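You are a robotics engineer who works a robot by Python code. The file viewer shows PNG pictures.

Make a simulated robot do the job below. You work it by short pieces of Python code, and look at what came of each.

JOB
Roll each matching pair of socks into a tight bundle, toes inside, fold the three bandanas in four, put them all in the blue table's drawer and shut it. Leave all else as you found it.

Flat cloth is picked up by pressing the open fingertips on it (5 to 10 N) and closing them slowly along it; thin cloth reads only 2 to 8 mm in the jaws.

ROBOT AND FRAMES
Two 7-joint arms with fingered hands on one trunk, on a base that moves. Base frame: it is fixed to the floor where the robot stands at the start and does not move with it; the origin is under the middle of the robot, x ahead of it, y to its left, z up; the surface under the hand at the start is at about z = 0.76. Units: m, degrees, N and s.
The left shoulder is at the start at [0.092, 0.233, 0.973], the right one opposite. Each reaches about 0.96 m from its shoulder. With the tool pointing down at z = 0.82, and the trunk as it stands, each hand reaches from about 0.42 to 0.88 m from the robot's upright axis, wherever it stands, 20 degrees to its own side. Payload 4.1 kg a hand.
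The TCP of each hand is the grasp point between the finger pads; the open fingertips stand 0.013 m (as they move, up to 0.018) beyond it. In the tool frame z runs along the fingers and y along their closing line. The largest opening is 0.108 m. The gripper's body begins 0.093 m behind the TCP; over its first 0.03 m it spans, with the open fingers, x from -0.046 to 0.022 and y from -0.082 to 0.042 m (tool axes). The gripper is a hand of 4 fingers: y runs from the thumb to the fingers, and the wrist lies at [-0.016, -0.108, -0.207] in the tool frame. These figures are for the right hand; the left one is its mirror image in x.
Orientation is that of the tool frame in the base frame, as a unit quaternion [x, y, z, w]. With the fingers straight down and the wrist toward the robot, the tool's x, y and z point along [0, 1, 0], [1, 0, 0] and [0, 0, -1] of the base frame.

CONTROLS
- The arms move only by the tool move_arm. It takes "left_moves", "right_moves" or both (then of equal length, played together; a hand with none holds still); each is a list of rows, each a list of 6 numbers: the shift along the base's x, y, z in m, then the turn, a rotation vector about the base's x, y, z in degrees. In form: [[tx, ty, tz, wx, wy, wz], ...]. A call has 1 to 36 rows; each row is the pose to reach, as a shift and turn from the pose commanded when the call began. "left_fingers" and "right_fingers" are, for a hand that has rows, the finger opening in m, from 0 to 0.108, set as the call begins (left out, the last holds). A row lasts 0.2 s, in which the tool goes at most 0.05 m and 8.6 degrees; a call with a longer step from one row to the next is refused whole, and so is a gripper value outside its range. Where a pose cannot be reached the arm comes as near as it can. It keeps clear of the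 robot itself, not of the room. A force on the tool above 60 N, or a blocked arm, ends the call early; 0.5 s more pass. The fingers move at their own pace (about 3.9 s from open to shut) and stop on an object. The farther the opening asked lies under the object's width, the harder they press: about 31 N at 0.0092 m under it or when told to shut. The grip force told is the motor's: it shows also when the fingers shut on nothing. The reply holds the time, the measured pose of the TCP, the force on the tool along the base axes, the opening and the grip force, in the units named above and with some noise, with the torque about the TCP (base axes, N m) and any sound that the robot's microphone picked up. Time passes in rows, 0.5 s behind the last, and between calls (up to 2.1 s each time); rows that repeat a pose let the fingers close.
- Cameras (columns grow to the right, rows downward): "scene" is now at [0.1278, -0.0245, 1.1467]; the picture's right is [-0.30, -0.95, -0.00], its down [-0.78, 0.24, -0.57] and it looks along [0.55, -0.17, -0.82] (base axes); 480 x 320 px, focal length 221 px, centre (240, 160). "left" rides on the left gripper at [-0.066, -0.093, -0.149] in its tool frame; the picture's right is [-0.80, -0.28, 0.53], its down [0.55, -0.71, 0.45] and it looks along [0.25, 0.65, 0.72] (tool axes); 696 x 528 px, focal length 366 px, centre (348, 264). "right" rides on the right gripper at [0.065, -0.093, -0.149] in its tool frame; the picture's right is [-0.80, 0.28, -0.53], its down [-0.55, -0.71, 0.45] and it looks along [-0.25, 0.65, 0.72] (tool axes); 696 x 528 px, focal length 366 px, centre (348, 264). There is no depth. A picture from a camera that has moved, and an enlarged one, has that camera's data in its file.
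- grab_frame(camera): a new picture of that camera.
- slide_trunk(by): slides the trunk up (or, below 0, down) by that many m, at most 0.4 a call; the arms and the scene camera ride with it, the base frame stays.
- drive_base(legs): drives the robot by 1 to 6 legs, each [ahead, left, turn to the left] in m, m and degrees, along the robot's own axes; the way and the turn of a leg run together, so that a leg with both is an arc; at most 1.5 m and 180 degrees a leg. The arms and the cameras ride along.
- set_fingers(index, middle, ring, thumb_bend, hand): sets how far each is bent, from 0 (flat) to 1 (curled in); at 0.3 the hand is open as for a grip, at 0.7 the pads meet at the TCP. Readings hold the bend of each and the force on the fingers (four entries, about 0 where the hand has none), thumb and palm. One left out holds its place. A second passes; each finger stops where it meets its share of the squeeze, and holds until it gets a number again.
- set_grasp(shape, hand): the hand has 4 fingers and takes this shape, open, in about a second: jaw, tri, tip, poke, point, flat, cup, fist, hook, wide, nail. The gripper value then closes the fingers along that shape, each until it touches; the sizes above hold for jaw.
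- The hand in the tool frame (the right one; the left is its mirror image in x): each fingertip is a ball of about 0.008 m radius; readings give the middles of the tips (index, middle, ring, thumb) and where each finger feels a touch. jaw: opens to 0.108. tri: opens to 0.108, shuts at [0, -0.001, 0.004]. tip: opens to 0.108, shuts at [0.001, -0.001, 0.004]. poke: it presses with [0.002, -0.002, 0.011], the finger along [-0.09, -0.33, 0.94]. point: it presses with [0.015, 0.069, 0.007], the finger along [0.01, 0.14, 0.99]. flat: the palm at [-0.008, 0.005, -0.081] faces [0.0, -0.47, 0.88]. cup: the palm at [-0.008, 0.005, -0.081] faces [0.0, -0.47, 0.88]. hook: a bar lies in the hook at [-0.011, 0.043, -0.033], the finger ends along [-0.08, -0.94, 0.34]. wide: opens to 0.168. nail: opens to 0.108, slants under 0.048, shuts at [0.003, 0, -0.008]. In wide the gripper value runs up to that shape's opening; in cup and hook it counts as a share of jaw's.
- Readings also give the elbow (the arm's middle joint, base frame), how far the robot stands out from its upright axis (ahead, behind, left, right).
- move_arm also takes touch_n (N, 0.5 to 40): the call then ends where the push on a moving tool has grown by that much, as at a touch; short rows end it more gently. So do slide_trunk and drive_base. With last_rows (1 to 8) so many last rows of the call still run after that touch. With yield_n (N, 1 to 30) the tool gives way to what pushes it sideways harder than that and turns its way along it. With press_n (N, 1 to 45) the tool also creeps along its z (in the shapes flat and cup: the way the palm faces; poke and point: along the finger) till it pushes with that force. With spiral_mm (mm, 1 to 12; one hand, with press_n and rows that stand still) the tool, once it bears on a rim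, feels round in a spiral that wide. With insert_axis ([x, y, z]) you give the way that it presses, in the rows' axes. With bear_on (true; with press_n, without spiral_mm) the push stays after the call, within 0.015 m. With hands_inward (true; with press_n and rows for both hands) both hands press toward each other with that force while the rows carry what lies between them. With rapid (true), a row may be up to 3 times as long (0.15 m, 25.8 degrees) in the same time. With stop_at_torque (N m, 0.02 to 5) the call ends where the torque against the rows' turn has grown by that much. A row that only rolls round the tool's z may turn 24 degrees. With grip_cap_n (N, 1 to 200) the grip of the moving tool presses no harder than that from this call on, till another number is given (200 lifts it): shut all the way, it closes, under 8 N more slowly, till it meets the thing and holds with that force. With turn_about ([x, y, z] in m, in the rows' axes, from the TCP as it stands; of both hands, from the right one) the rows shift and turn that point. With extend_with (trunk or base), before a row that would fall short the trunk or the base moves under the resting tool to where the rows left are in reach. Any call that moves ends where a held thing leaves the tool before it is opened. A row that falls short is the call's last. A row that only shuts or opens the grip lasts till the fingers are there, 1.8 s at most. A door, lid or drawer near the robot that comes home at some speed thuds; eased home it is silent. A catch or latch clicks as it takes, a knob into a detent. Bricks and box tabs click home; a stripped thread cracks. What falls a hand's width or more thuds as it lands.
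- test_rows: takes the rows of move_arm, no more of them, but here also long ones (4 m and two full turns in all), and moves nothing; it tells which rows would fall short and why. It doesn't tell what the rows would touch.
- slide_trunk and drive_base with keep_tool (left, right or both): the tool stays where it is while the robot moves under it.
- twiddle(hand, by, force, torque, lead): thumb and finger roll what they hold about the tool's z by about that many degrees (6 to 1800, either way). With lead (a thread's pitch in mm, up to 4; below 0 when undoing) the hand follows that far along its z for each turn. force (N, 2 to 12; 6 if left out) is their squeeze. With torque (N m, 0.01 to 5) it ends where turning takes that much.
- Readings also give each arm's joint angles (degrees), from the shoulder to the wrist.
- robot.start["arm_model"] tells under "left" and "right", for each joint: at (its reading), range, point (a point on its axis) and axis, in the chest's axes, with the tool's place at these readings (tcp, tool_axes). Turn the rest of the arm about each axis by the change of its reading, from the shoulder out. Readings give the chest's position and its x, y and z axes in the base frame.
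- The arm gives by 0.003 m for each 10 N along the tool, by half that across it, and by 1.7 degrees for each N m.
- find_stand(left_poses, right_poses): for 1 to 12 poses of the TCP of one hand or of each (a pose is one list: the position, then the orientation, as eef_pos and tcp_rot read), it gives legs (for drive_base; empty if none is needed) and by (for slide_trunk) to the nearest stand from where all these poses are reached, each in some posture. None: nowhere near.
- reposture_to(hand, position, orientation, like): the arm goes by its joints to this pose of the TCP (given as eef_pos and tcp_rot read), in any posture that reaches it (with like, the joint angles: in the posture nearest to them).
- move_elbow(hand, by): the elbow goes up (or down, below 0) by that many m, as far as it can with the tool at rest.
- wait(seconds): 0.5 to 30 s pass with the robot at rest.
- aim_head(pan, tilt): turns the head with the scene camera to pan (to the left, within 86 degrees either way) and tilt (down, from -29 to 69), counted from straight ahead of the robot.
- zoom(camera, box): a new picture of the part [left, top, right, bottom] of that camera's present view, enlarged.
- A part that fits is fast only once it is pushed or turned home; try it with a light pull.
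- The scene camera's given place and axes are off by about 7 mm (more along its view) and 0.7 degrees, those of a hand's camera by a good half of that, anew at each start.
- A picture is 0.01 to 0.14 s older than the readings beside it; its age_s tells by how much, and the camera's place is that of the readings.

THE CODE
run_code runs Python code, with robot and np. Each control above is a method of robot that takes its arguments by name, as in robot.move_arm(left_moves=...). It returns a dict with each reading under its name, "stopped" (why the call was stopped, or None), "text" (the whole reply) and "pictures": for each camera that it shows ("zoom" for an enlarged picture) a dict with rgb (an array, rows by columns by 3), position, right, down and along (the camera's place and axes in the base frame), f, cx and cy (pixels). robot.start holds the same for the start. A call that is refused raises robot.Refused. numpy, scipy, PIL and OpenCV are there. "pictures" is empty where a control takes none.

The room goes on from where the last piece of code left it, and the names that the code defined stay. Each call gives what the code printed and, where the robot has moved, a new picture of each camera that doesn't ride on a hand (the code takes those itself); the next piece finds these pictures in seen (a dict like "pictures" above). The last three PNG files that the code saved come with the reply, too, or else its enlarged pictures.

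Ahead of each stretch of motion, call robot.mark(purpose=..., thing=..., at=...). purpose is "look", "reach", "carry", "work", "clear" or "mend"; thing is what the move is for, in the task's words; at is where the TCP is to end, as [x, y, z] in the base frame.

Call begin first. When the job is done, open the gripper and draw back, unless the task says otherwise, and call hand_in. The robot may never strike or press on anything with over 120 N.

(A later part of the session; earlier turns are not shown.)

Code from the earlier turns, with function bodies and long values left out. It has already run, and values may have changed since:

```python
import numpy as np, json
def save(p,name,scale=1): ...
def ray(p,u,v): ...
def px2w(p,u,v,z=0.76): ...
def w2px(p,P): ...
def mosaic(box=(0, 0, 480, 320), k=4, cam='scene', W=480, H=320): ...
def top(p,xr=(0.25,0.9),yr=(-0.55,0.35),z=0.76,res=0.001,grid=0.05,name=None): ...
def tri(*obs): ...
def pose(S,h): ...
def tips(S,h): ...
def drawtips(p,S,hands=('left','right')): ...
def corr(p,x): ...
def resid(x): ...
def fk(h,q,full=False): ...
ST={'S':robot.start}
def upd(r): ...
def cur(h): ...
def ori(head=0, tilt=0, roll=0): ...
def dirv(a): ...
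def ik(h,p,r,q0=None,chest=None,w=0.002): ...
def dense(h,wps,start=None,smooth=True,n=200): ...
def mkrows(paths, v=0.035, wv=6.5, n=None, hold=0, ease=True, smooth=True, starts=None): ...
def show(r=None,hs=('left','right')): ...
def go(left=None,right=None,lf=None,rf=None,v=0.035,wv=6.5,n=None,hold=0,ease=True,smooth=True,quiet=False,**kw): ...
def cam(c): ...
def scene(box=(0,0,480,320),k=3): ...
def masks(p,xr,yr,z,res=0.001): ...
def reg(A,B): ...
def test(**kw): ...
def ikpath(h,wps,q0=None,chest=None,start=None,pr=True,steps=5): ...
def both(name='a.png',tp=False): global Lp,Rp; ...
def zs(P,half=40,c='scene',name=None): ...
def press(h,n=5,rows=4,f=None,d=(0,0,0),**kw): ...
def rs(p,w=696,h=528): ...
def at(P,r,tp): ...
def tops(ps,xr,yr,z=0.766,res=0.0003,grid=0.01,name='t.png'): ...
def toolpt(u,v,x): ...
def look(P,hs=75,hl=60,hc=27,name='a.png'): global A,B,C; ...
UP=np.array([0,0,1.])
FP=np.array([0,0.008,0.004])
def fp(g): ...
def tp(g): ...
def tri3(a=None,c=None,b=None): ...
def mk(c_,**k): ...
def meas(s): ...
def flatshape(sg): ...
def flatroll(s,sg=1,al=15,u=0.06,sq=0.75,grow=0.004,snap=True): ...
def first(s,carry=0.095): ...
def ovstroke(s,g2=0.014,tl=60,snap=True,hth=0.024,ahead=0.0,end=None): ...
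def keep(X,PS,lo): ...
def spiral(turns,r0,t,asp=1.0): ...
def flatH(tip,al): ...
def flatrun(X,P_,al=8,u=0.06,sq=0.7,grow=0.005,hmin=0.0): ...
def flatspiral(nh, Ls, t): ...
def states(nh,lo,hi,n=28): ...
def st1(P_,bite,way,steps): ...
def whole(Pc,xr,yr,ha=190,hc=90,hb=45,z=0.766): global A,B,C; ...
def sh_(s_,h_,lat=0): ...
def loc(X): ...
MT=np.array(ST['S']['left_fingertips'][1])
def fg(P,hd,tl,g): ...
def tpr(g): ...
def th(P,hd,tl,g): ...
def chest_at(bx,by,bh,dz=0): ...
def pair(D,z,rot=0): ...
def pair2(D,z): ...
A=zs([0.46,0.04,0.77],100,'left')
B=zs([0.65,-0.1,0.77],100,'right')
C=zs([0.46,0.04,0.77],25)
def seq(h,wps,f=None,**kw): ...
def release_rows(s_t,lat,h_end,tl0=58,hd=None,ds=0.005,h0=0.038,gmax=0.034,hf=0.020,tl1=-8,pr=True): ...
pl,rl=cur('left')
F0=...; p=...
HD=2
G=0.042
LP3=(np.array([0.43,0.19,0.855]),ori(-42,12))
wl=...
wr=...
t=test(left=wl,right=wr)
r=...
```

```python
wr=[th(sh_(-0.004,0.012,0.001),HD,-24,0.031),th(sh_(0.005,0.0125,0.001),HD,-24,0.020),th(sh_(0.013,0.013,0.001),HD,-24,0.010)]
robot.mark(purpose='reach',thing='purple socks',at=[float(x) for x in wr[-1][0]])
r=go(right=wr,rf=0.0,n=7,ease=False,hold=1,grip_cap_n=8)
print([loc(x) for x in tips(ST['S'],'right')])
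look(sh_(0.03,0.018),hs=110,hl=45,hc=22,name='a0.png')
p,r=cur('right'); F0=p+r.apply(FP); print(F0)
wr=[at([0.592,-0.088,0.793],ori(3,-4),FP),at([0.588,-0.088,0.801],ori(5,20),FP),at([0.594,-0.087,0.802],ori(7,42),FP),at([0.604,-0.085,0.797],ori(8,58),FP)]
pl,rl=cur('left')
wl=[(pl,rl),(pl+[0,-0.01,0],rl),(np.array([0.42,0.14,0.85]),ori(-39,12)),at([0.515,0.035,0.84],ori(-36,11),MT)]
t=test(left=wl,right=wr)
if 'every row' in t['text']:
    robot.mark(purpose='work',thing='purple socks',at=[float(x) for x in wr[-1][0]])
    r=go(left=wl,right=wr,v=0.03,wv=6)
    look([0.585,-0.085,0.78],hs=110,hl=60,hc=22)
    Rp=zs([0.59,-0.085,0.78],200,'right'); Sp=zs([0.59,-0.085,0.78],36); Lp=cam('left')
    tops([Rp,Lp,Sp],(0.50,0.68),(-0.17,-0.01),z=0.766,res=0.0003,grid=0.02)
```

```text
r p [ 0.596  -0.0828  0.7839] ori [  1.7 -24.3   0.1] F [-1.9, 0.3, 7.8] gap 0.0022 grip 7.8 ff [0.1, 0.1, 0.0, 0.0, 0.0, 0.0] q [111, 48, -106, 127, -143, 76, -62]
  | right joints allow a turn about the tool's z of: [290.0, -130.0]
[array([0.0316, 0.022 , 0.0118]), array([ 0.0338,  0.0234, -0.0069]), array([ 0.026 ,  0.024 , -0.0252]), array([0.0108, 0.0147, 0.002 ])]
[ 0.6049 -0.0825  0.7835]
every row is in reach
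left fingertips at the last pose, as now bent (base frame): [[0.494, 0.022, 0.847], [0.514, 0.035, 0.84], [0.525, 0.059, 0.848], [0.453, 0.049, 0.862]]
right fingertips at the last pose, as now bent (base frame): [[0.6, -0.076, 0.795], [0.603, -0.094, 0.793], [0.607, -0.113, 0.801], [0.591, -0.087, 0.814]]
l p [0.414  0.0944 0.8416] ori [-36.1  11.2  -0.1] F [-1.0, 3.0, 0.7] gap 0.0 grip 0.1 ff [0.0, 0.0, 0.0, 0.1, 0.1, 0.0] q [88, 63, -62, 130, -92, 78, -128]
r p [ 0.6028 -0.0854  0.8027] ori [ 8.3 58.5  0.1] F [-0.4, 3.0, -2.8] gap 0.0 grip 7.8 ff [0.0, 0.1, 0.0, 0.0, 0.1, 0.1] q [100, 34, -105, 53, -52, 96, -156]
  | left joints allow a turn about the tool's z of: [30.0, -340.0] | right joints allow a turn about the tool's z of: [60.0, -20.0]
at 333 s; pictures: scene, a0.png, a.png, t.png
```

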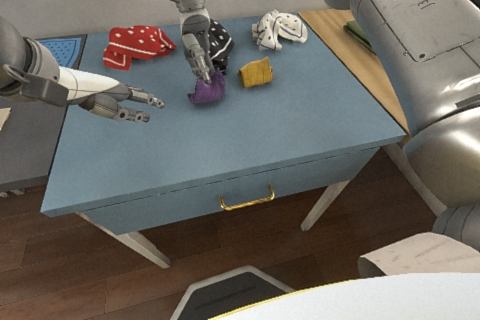

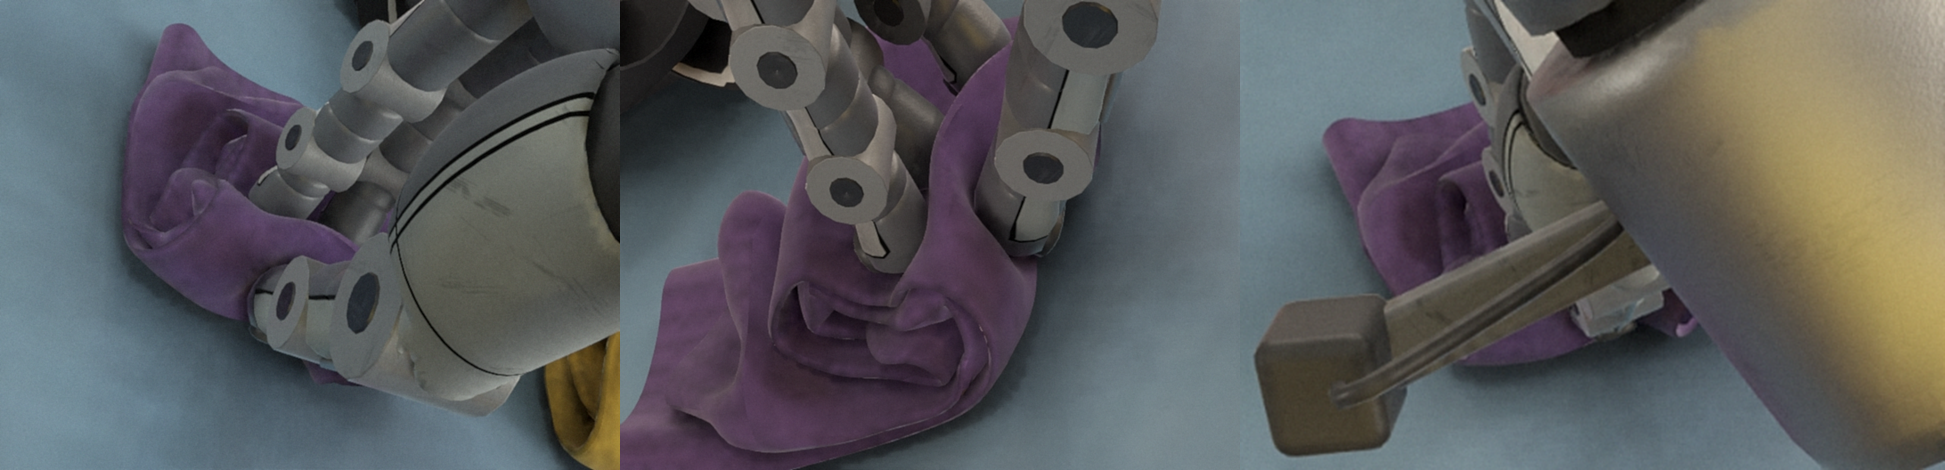

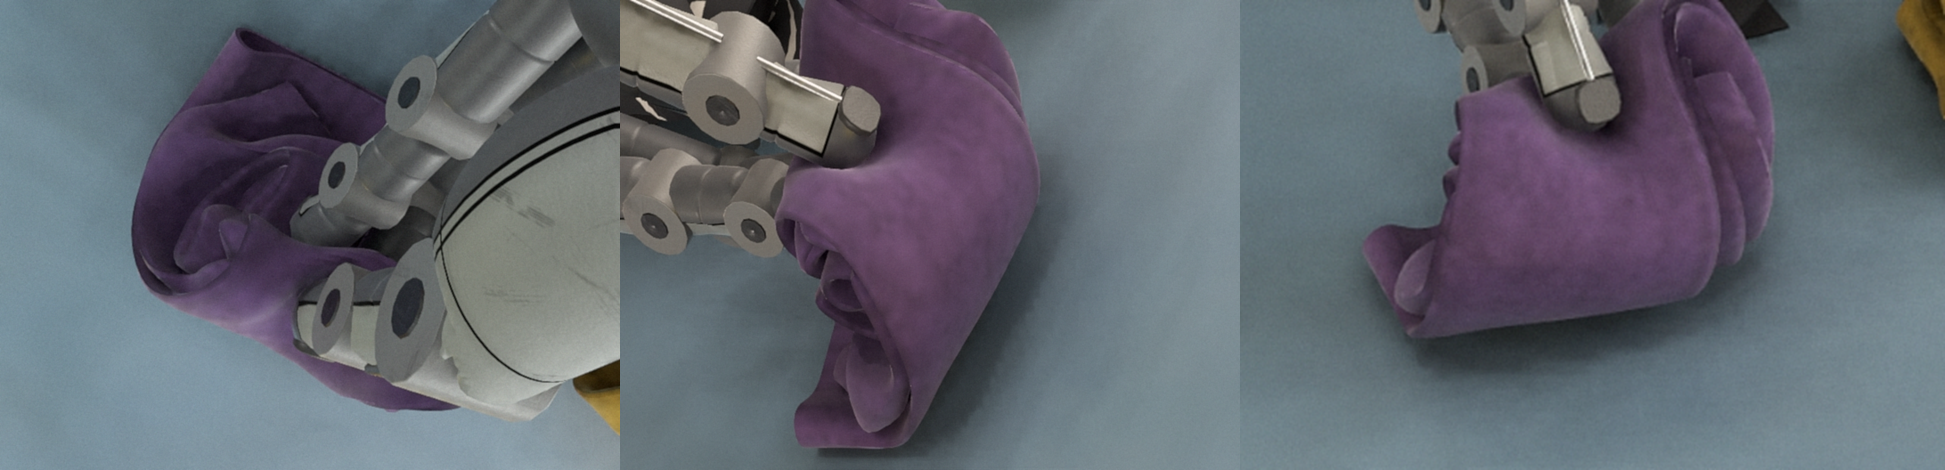

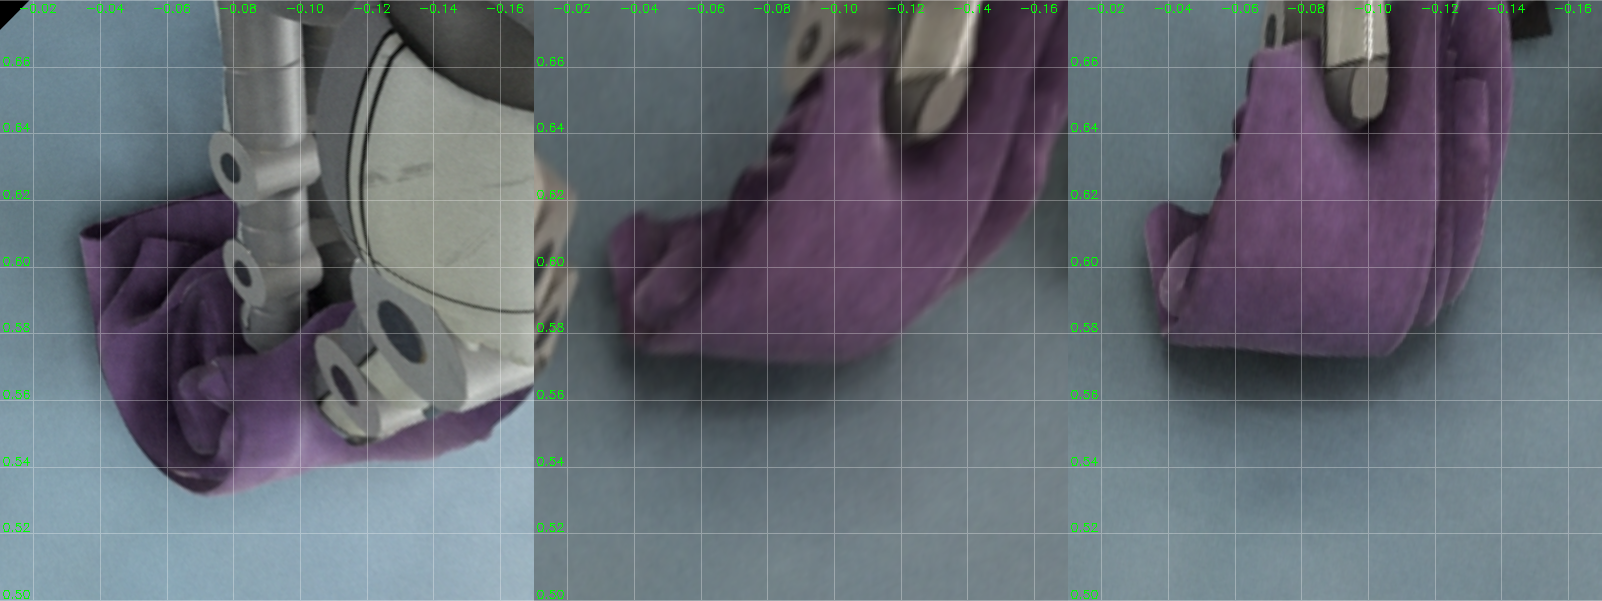

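```python
wr=[at([0.614,-0.084,0.795],ori(8,59),FP),at([0.625,-0.082,0.791],ori(8,60),FP),at([0.632,-0.081,0.787],ori(8,60),FP),at([0.634,-0.081,0.786],ori(8,60),FP)]
wl=[at([0.55,-0.02,0.84],ori(-28,8),MT),at([0.582,-0.068,0.832],ori(-16,4),MT),at([0.598,-0.080,0.815],ori(-10,1),MT),at([0.602,-0.080,0.796],ori(-8,0),MT)]
t=test(left=wl,right=wr)
if 'every row' in t['text']:
    robot.mark(purpose='work',thing='purple socks',at=[float(x) for x in wr[-1][0]])
    r=go(left=wl,right=wr,v=0.02)
    look([0.61,-0.085,0.78],hs=110,hl=80,hc=22)
```

```text
every row is in reach
left fingertips at the last pose, as now bent (base frame): [[0.588, -0.101, 0.801], [0.601, -0.08, 0.796], [0.598, -0.054, 0.803], [0.537, -0.096, 0.806]]
right fingertips at the last pose, as now bent (base frame): [[0.63, -0.072, 0.791], [0.633, -0.091, 0.788], [0.638, -0.108, 0.794], [0.622, -0.082, 0.807]]
l p [ 0.4866 -0.0761  0.7751] ori [-7.9 -0.7 -0.1] F [-0.4, 1.2, 2.7] gap 0.0 grip 0.0 ff [0.0, 0.0, 0.0, 0.0, 0.0, 0.1] q [95, 30, -74, 114, -120, 91, -84]
r p [ 0.6331 -0.0801  0.7949] ori [ 7.1 59.8 -0.7] F [-0.1, 3.7, -2.2] gap 0.0 grip 8.2 ff [0.0, 0.0, 0.0, 0.0, 0.0, 0.0] q [98, 27, -106, 38, -51, 101, -162]
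  | left joints allow a turn about the tool's z of: [60.0, -60.0] | right joints allow a turn about the tool's z of: [40.0, -10.0]
at 339 s; pictures: scene, a.png
```

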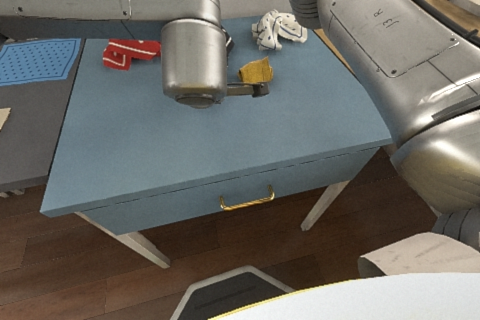

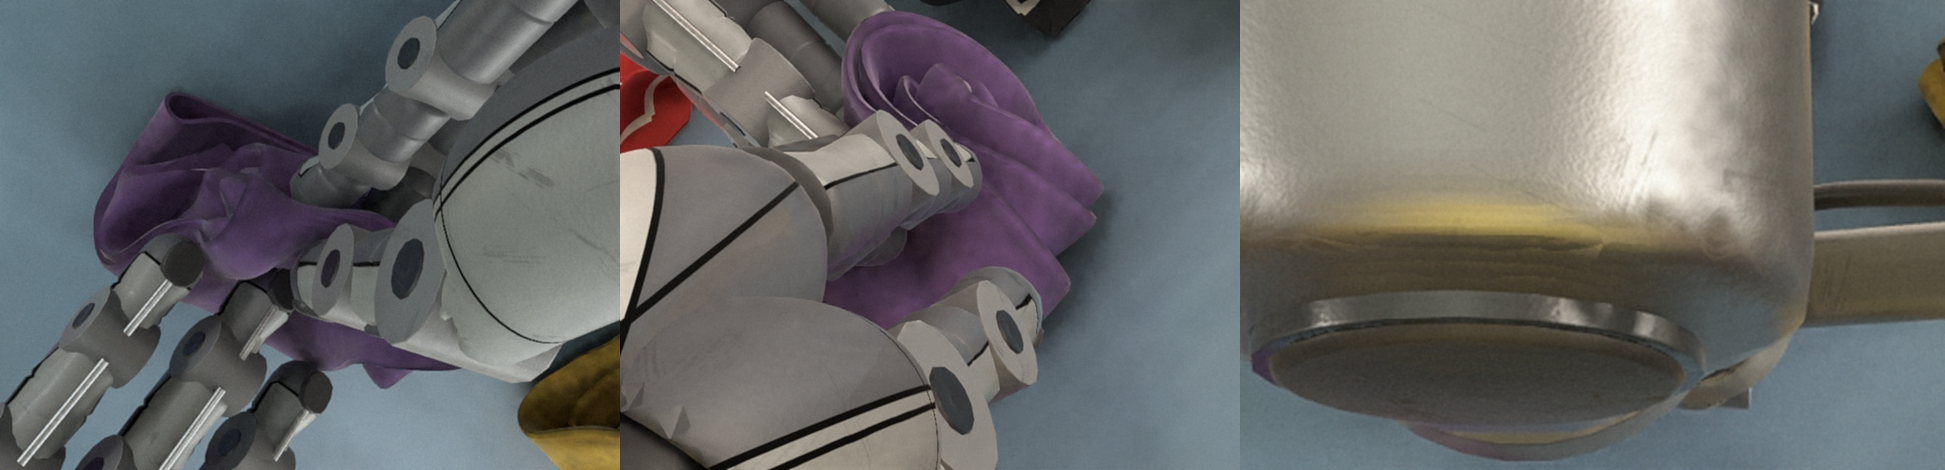

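```python
p,r=cur('right'); F0=p+r.apply(FP); dd=dirv(7); G=0.045
wr=[fg(F0+dd*0.004,7,59,0.012),fg(F0+dd*0.016+UP*0.001,7,56,0.028),fg(F0+dd*0.036+UP*0.008,6,50,0.04),fg(F0+dd*0.044+UP*0.045,3,40,G)]
robot.mark(purpose='clear',thing='purple socks',at=[float(x) for x in wr[-1][0]])
r=go(right=wr,rf=G,v=0.010,wv=3,ease=False)
look([0.61,-0.085,0.78],hs=120,hl=80,hc=22,name='a0.png')
wl=[at([0.604,-0.080,0.808],ori(-9,0),MT),at([0.600,-0.076,0.826],ori(-11,2),MT)]
r=go(left=wl,v=0.007,ease=False)
look([0.61,-0.085,0.78],hs=120,hl=80,hc=22)
```

```text
r p [ 0.6564 -0.0764  0.8543] ori [ 3.5 40.2  0.2] F [-0.2, 3.6, -2.5] gap 0.0456 grip 0.2 ff [0.1, 0.1, 0.1, 0.0, 0.0, 0.1] q [107, 38, -104, 56, -56, 85, -151]
  | right joints allow a turn about the tool's z of: [60.0, -20.0]
l p [ 0.4848 -0.0637  0.8094] ori [-11.    2.2   0.4] F [-0.7, 0.6, 0.4] gap 0.0 grip 0.1 ff [0.0, 0.0, 0.1, 0.0, 0.1, 0.1] q [97, 34, -71, 113, -113, 89, -91]
  | left joints allow a turn about the tool's z of: [60.0, -160.0]
at 344 s; pictures: scene, a0.png, a.png
```

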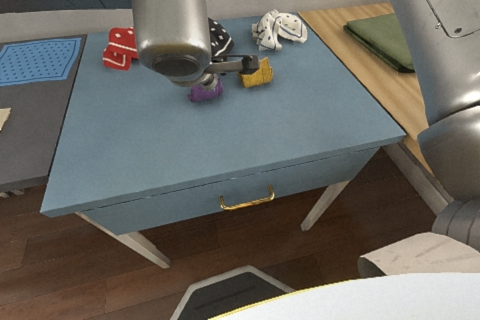

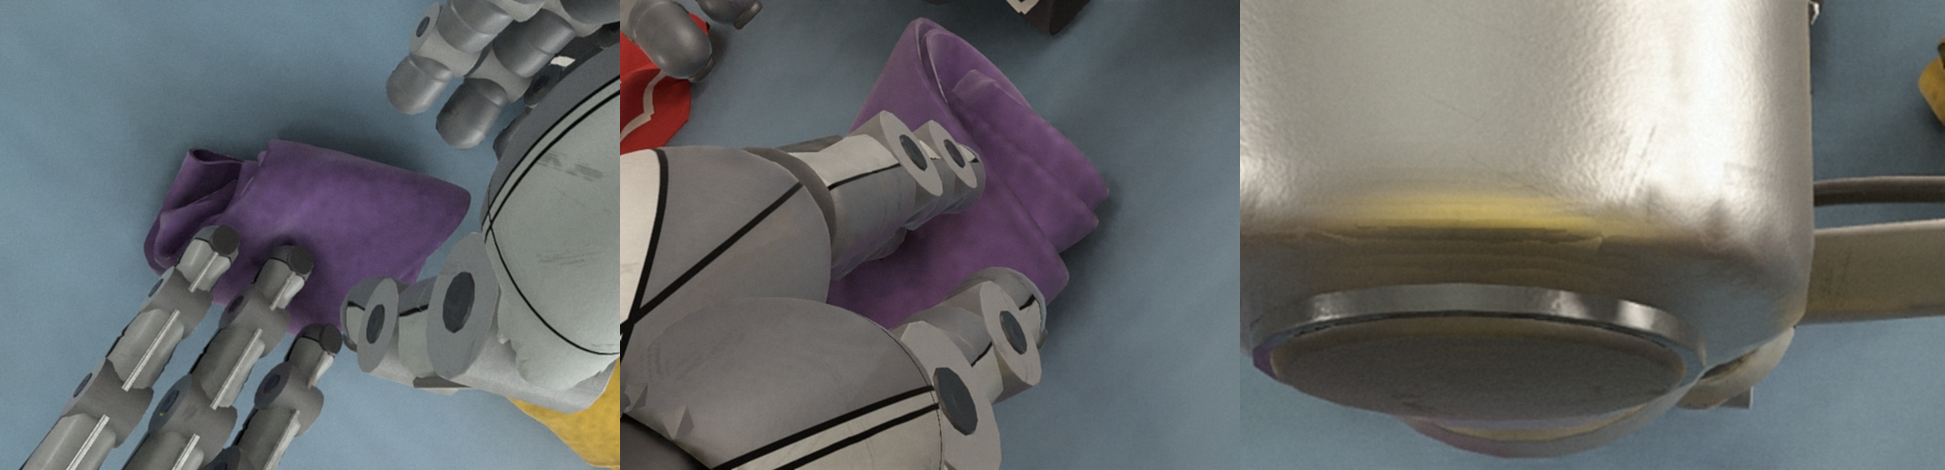

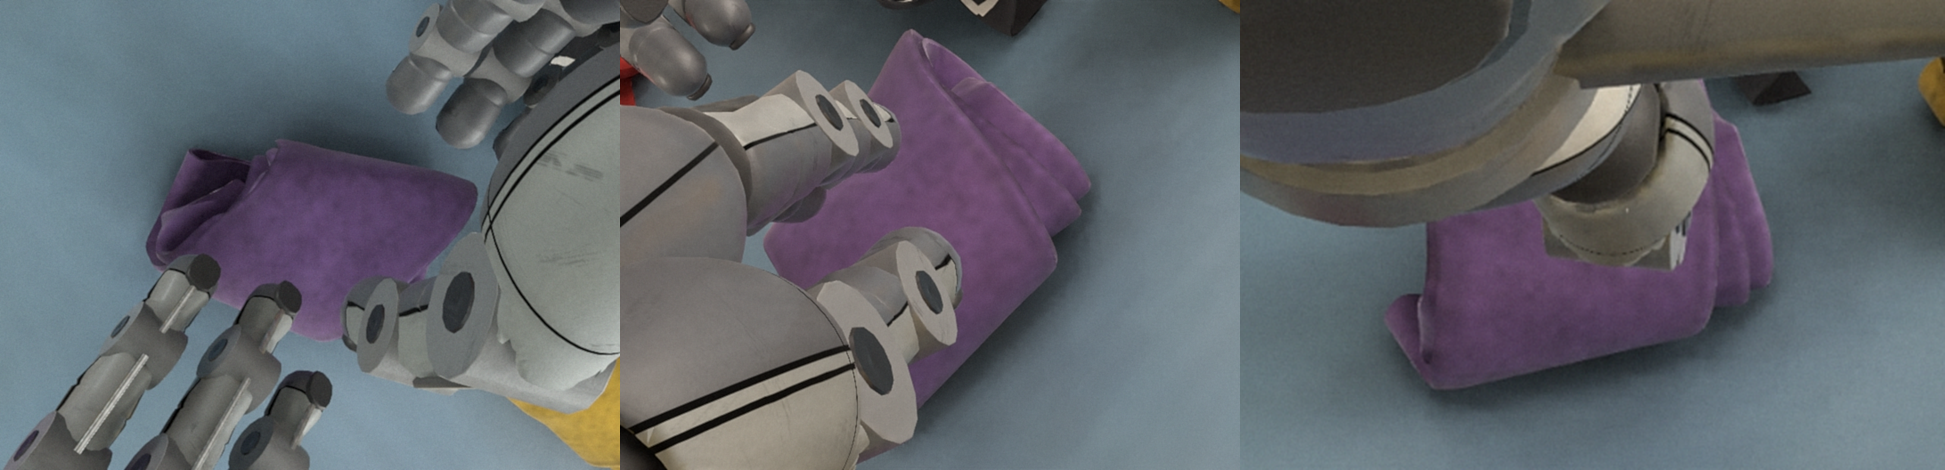

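```python
wl=[(np.array([0.48,0.0,0.85]),ori(-14,4)),(np.array([0.52,0.20,0.92]),ori(-15,5))]
t=test(left=wl)
robot.mark(purpose='clear',thing='purple socks',at=[0.52,0.20,0.92])
r=go(left=wl,v=0.04)
r=upd(robot.set_grasp(shape='jaw',hand='left'))
look([0.61,-0.15,0.78],hs=230,hl=70,hc=32)
Sp=scene((60,0,340,120))
tops([A,C,B],(0.54,0.70),(-0.30,-0.01),z=0.778,res=0.00045,grid=0.02)
```

```text
every row is in reach
left fingertips at the last pose, as now bent (base frame): [[0.619, 0.161, 0.936], [0.634, 0.181, 0.931], [0.634, 0.207, 0.938], [0.569, 0.172, 0.946]]
l p [0.5192 0.1999 0.9196] ori [-14.9   5.   -0.3] F [-0.6, 1.2, 1.4] gap 0.0 grip 0.2 ff [0.0, 0.1, 0.0, 0.1, 0.0, 0.0] q [88, 78, -58, 116, -90, 79, -134]
  | left joints allow a turn about the tool's z of: [30.0, -330.0]
at 348 s; pictures: scene, a.png, t.png
```

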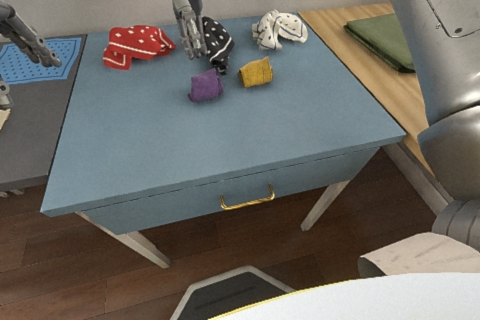

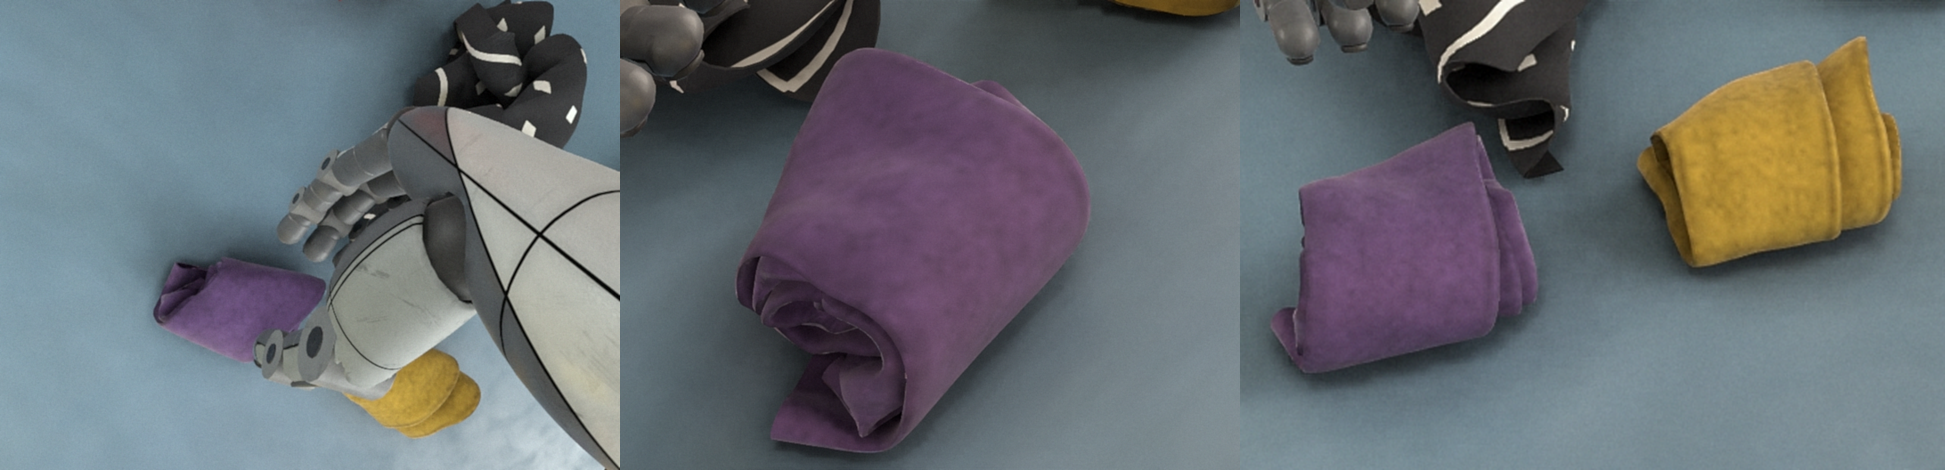

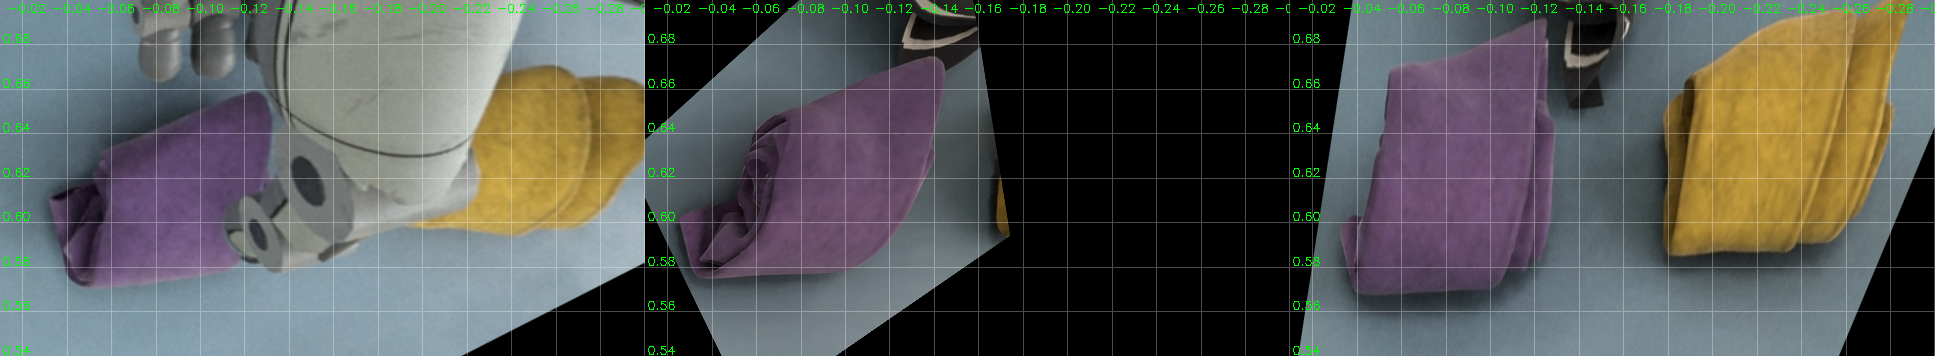

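```python
both('a0.png')
look([0.84,0.07,0.78],hs=120,hl=85,hc=30,name='a1.png')
look([0.79,-0.14,0.78],hs=140,hl=85,hc=30,name='a2.png')
```

```text
at 348 s; pictures: a0.png, a1.png, a2.png
```

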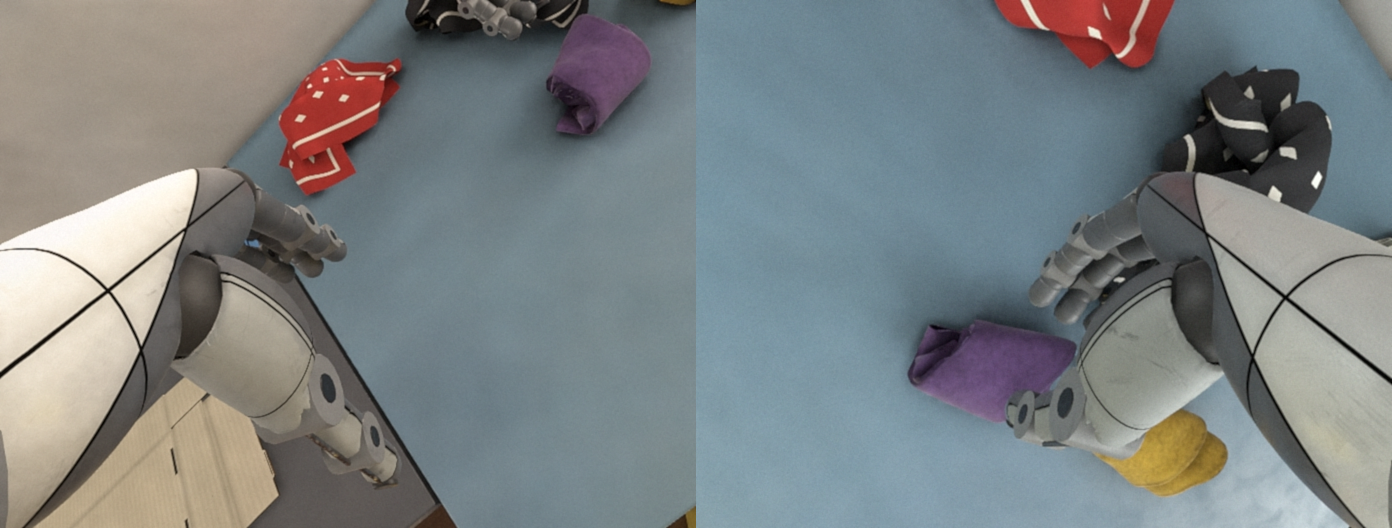

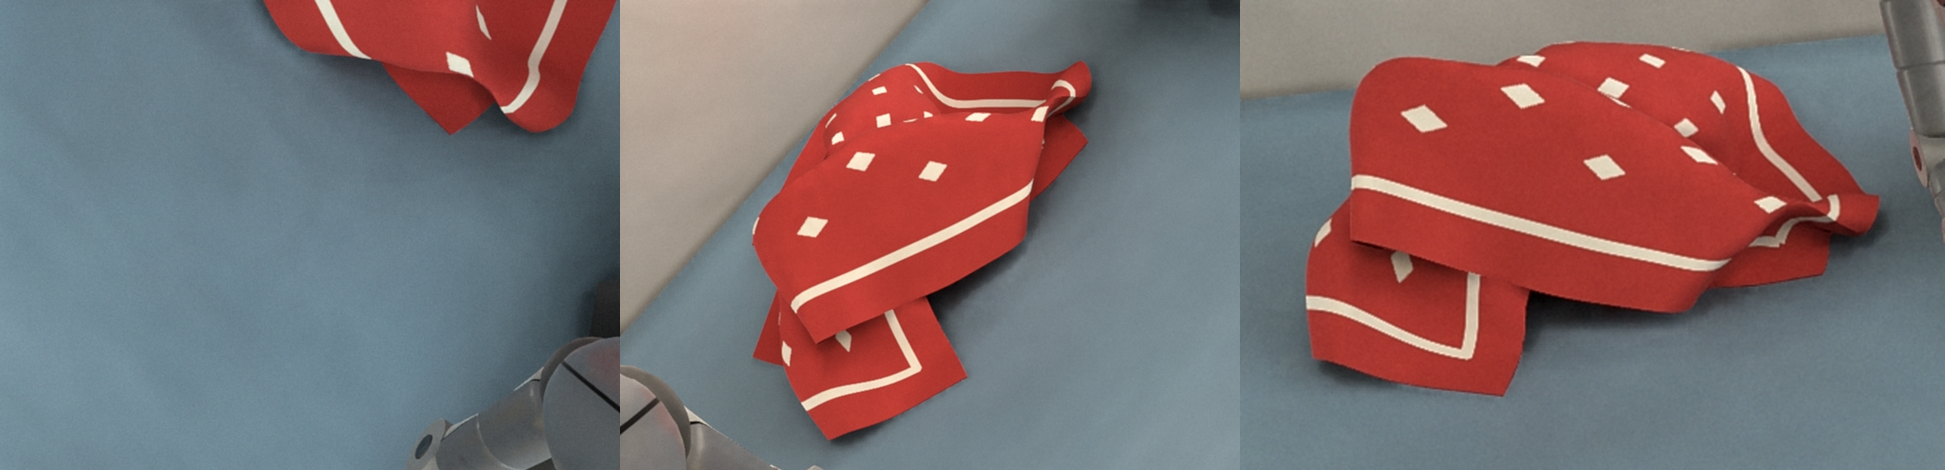

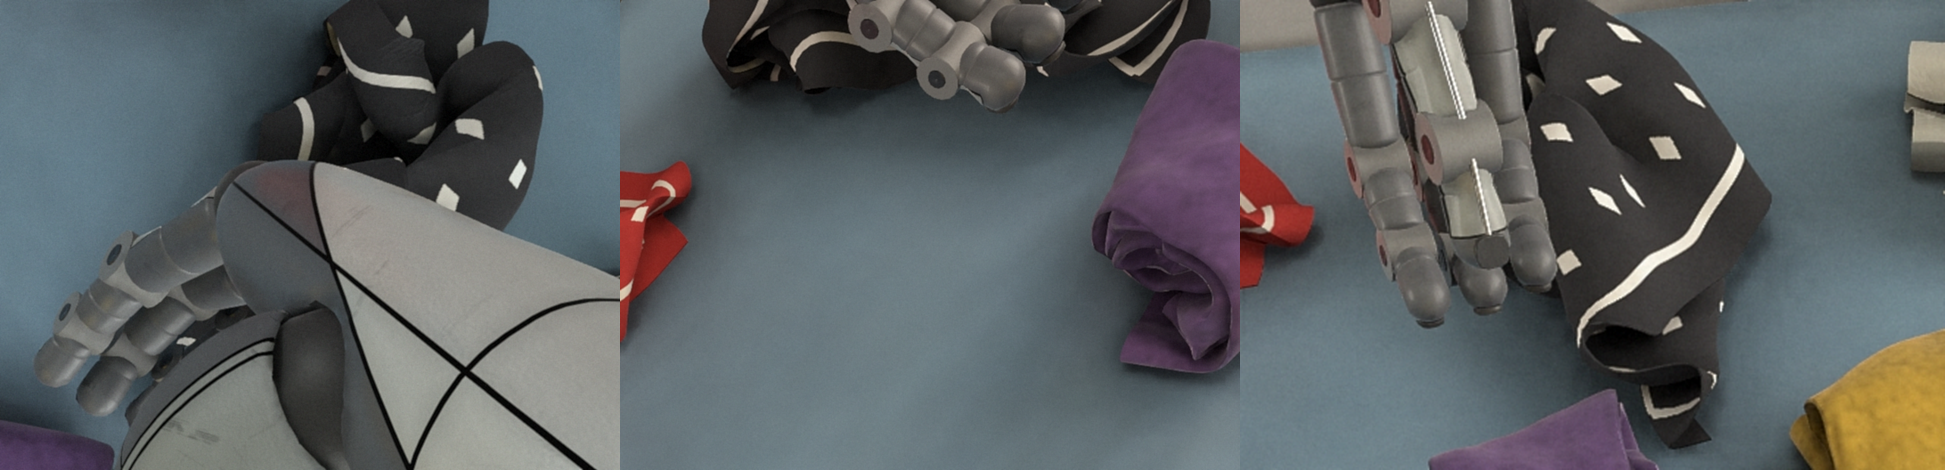

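```python
look([0.84,0.07,0.78],hs=120,hl=85,hc=30,name='a1.png')
pts=dict(C1=dict(c=(966,377),b=(1504,396)),C1b=dict(c=(919,370),b=(1469,356)),E1=dict(c=(829,440),b=(1313,358)),E2=dict(c=(815,343),b=(1351,241)),E3=dict(c=(1026,243),b=(1692,311)),C2=dict(a=(453,134),c=(1087,142),b=(1824,274)),
 d1=dict(c=(812,227),b=(1424,118)),d2=dict(c=(860,161),b=(1523,96)),d3=dict(c=(932,171),b=(1604,167)),d4=dict(c=(979,117),b=(1699,154)),d5=dict(c=(1039,114),b=(1771,204)),b1=dict(c=(795,305),b=(1353,182)),b2=dict(c=(1032,187),b=(1725,264)))
X={}
for k,v in pts.items():
    X[k],e=tri3(**v); print(k,X[k],e)
for a,b in [('C1','C1b'),('d1','d2'),('d2','d3'),('d1','d3'),('d3','d4'),('d3','d5'),('E2','b1'),('E3','b2'),('E2','E3'),('C1','E1')]: print(a,b,round(np.linalg.norm(X[a]-X[b]),4))
q=zs([0.9,0.37,0.75],30); top(q,xr=(0.74,1.04),yr=(0.24,0.52),z=0.755,res=0.0004,grid=0.02,name='t.png');
```

```text
C1 [0.7719 0.1101 0.7628] [0.0008, 0.0008]
C1b [0.7957 0.121  0.7657] [0.0005, 0.0005]
E1 [0.8034 0.1736 0.7698] [0.0011, 0.0011]
E2 [0.8145 0.1458 0.8036] [0.001, 0.001]
E3 [0.8115 0.0417 0.7593] [0.0015, 0.0015]
C2 [ 0.827  -0.0122  0.7595] [0.0008, 0.0009, 0.0014]
d1 [0.8358 0.1101 0.8307] [0.0002, 0.0002]
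d2 [0.8382 0.0756 0.833 ] [0.0004, 0.0004]
d3 [0.8258 0.0557 0.8114] [0.0005, 0.0005]
d4 [0.8338 0.0225 0.8072] [0.0001, 0.0001]
d5 [0.8252 0.0014 0.7904] [0.0006, 0.0006]
b1 [0.8261 0.1395 0.8172] [0.0003, 0.0003]
b2 [0.8161 0.0242 0.7741] [0.0005, 0.0005]
C1 C1b 0.0263
d1 d2 0.0347
d2 d3 0.0319
d1 d3 0.0586
d3 d4 0.0344
d3 d5 0.0582
E2 b1 0.019
E3 b2 0.0234
E2 E3 0.1132
C1 E1 0.0712
at 348 s; pictures: a1.png, t.png
```

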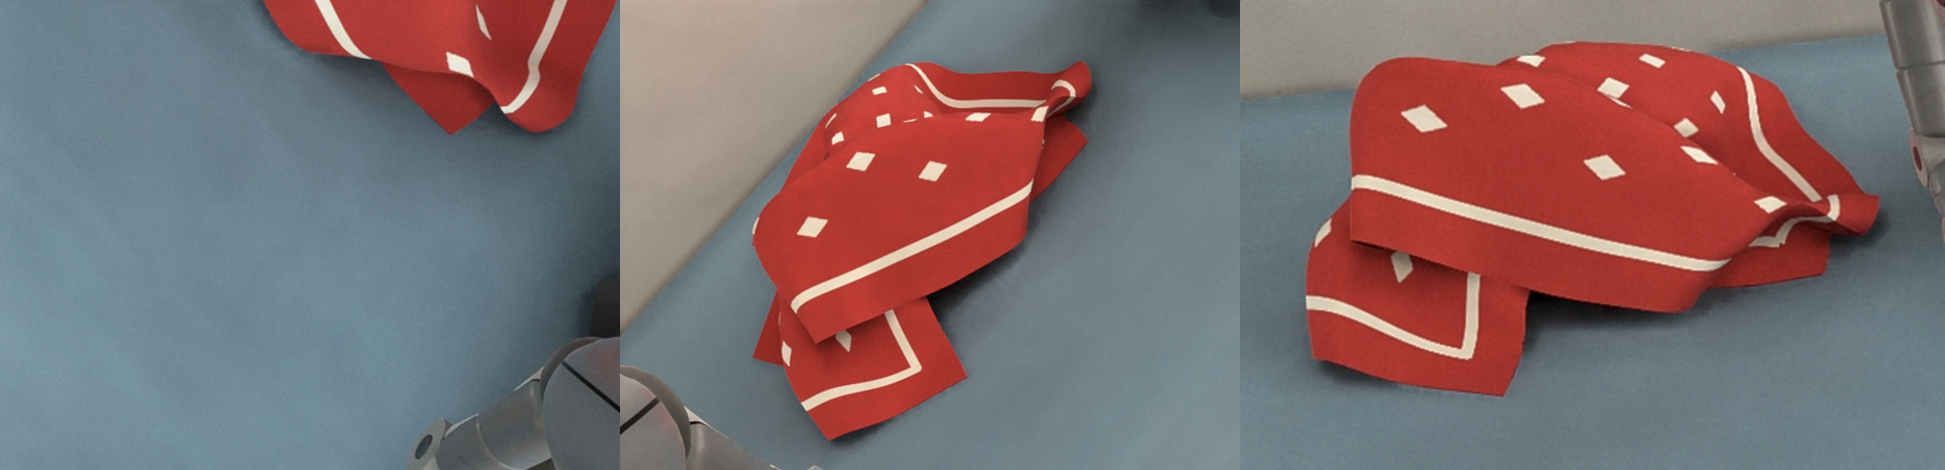

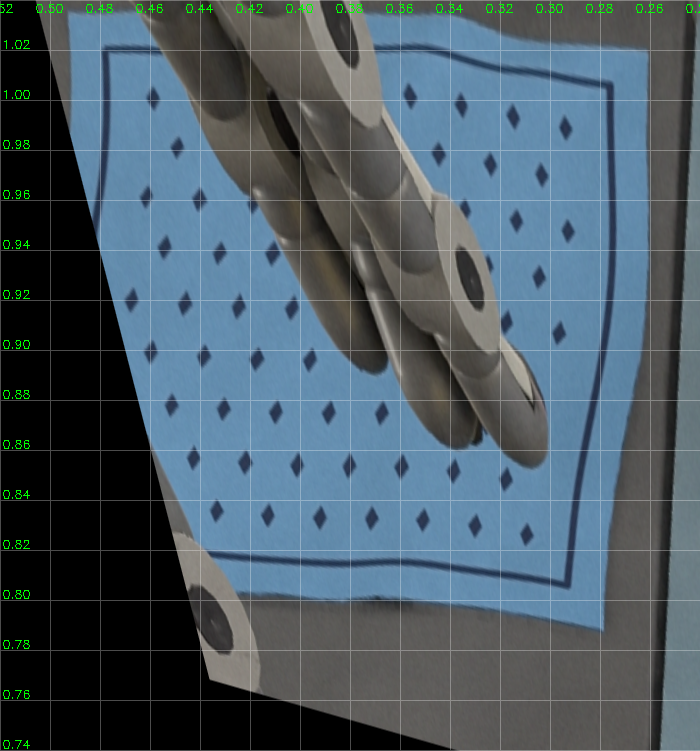

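```python
wr=[(np.array([0.635,-0.079,0.85]),ori(6,18)),(np.array([0.612,-0.081,0.825]),ori(8,0)),(np.array([0.610,-0.081,0.779]),ori(8,-1))]
t=test(right=wr+[(np.array([0.395,-0.44,0.80]),ori(-5,0))])
robot.mark(purpose='reach',thing='purple socks',at=[0.61,-0.081,0.779])
r=go(right=wr,rf=0.095,v=0.014)
print(tips(ST['S'],'right'))
look([0.61,-0.083,0.78],hs=150,hl=60,hc=26)
```

```text
every row is in reach
right fingertips at the last pose, as now bent (base frame): [[0.427, -0.435, 0.796], [0.425, -0.454, 0.796], [0.424, -0.472, 0.8], [0.365, -0.441, 0.797]]
r p [ 0.6114 -0.0823  0.7786] ori [ 8.  -0.8 -0.2] F [-1.2, 3.1, 1.8] gap 0.0977 grip 0.0 ff [0.0, 0.0, 0.1, 0.0, 0.0, 0.1] q [116, 51, -112, 107, -108, 48, -98]
  | right joints allow a turn about the tool's z of: [320.0, -30.0]
[[ 0.665  -0.0654  0.7744]
 [ 0.6671 -0.0845  0.7752]
 [ 0.6715 -0.1024  0.7801]
 [ 0.557  -0.098   0.7749]]
at 352 s; pictures: scene, a.png
```

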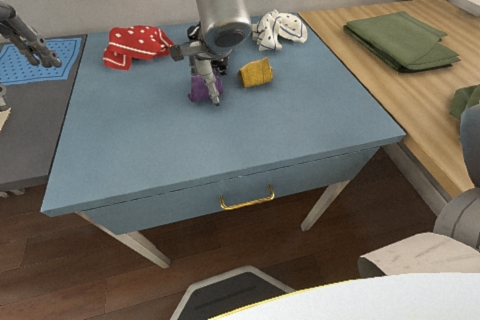

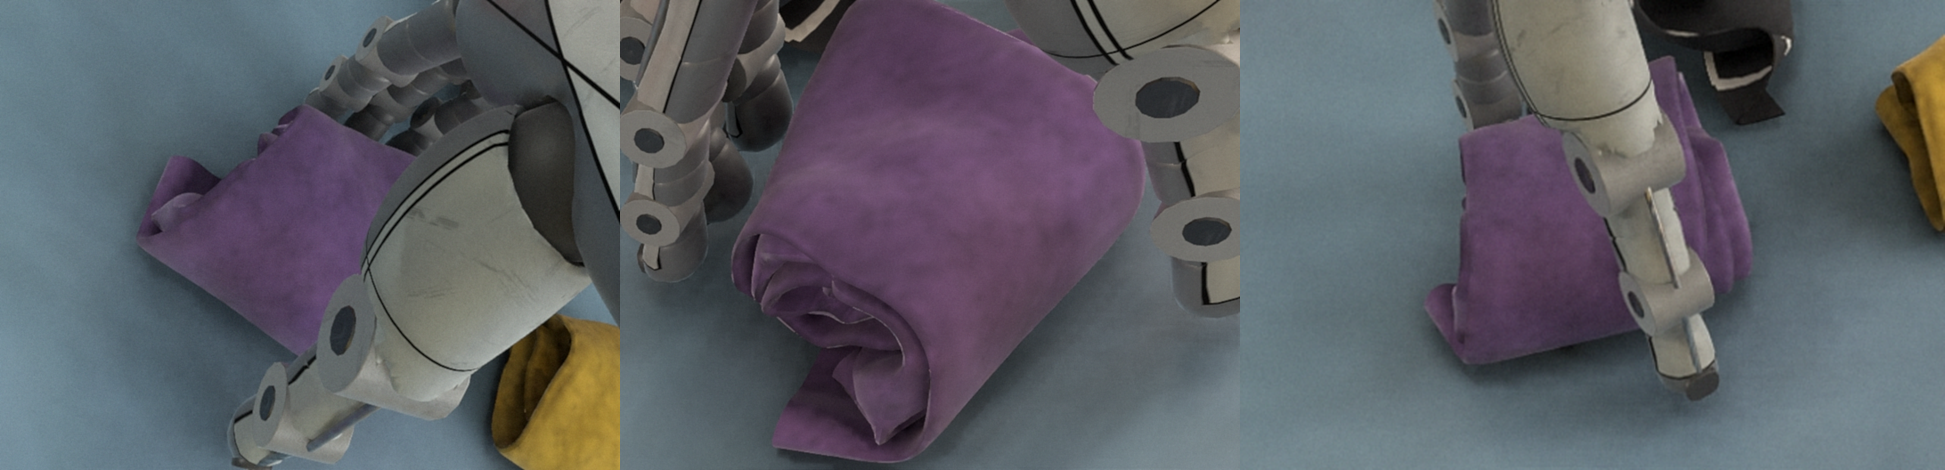

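```python
robot.mark(purpose='reach',thing='purple socks',at=[0.604,-0.076,0.779])
r=go(right=[(np.array([0.604,-0.076,0.779]),ori(6,-1))],rf=0.034,n=10,ease=False,grip_cap_n=6)
print(tips(ST['S'],'right'))
look([0.605,-0.08,0.78],hs=150,hl=60,hc=26)
```

```text
r p [ 0.604  -0.076   0.7789] ori [ 5.8 -1.3 -0.1] F [-0.5, 1.5, 1.0] gap 0.0288 grip 0.4 ff [0.0, 0.0, 0.0, 0.1, 0.1, 0.1] q [116, 50, -112, 108, -109, 50, -93]
  | right joints allow a turn about the tool's z of: [320.0, -30.0]
[[ 0.6225 -0.0667  0.7751]
 [ 0.6243 -0.0841  0.7762]
 [ 0.6203 -0.1027  0.7783]
 [ 0.5796 -0.08    0.7755]]
at 355 s; pictures: scene, a.png
```

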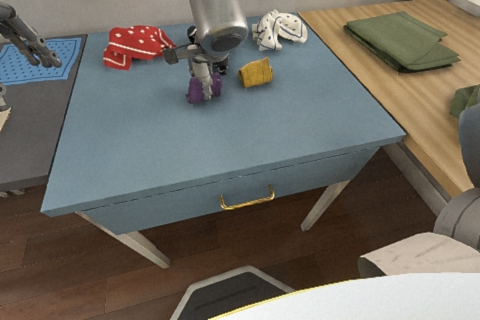

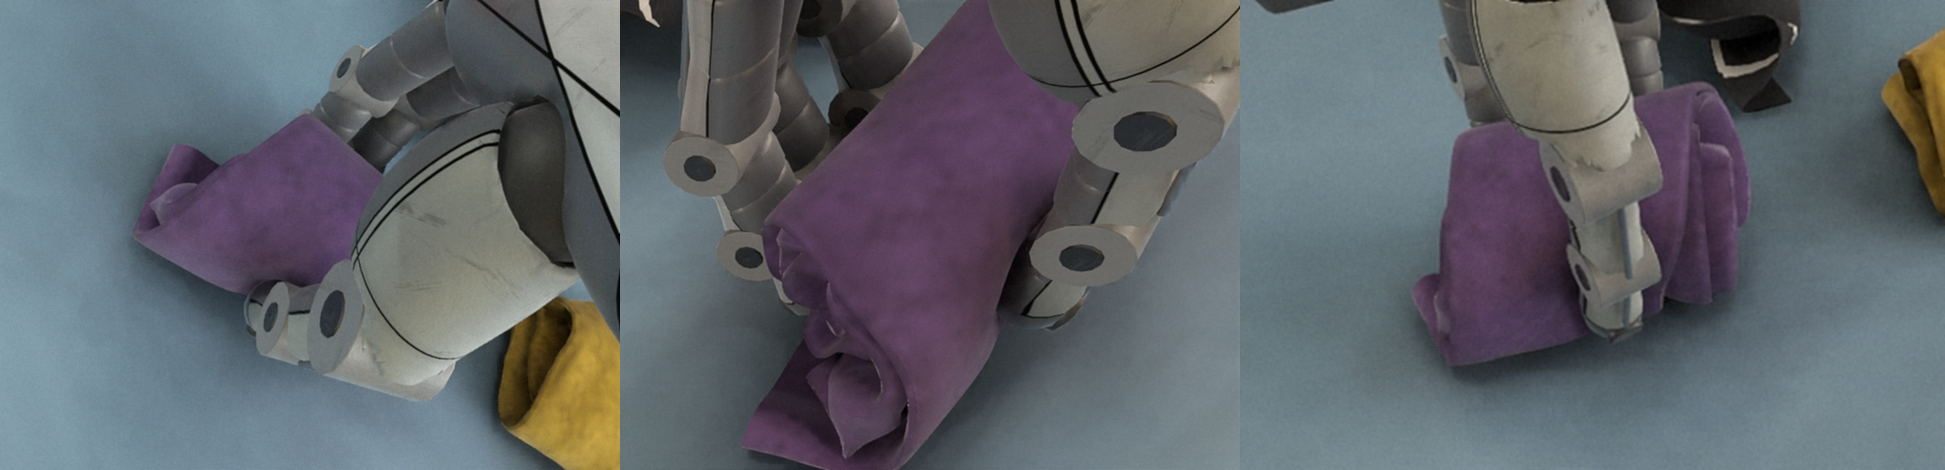

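```python
wr=[(np.array([0.598,-0.078,0.797]),ori(5,2)),(np.array([0.52,-0.13,0.805]),ori(3,6)),(np.array([0.43,-0.32,0.805]),ori(-2,10)),(np.array([0.402,-0.425,0.797]),ori(-5,12))]
t=test(right=wr)
if 'every row' in t['text']:
    robot.mark(purpose='carry',thing='purple socks',at=[0.402,-0.425,0.78])
    r=go(right=wr,v=0.03)
    look([0.40,-0.425,0.795],hs=150,hl=60,hc=26)
```

```text
every row is in reach
right fingertips at the last pose, as now bent (base frame): [[0.42, -0.418, 0.789], [0.417, -0.436, 0.789], [0.413, -0.454, 0.793], [0.378, -0.424, 0.8]]
r p [ 0.4018 -0.4251  0.7972] ori [-4.8 12.1  0.2] F [-0.3, 2.4, -0.4] gap 0.0146 grip 1.7 ff [0.0, 0.0, 0.1, 0.0, 0.0, 0.1] q [120, 119, -121, 126, -93, 64, -146]
  | right joints allow a turn about the tool's z of: [330.0, -10.0]
at 360 s; pictures: scene, a.png
```

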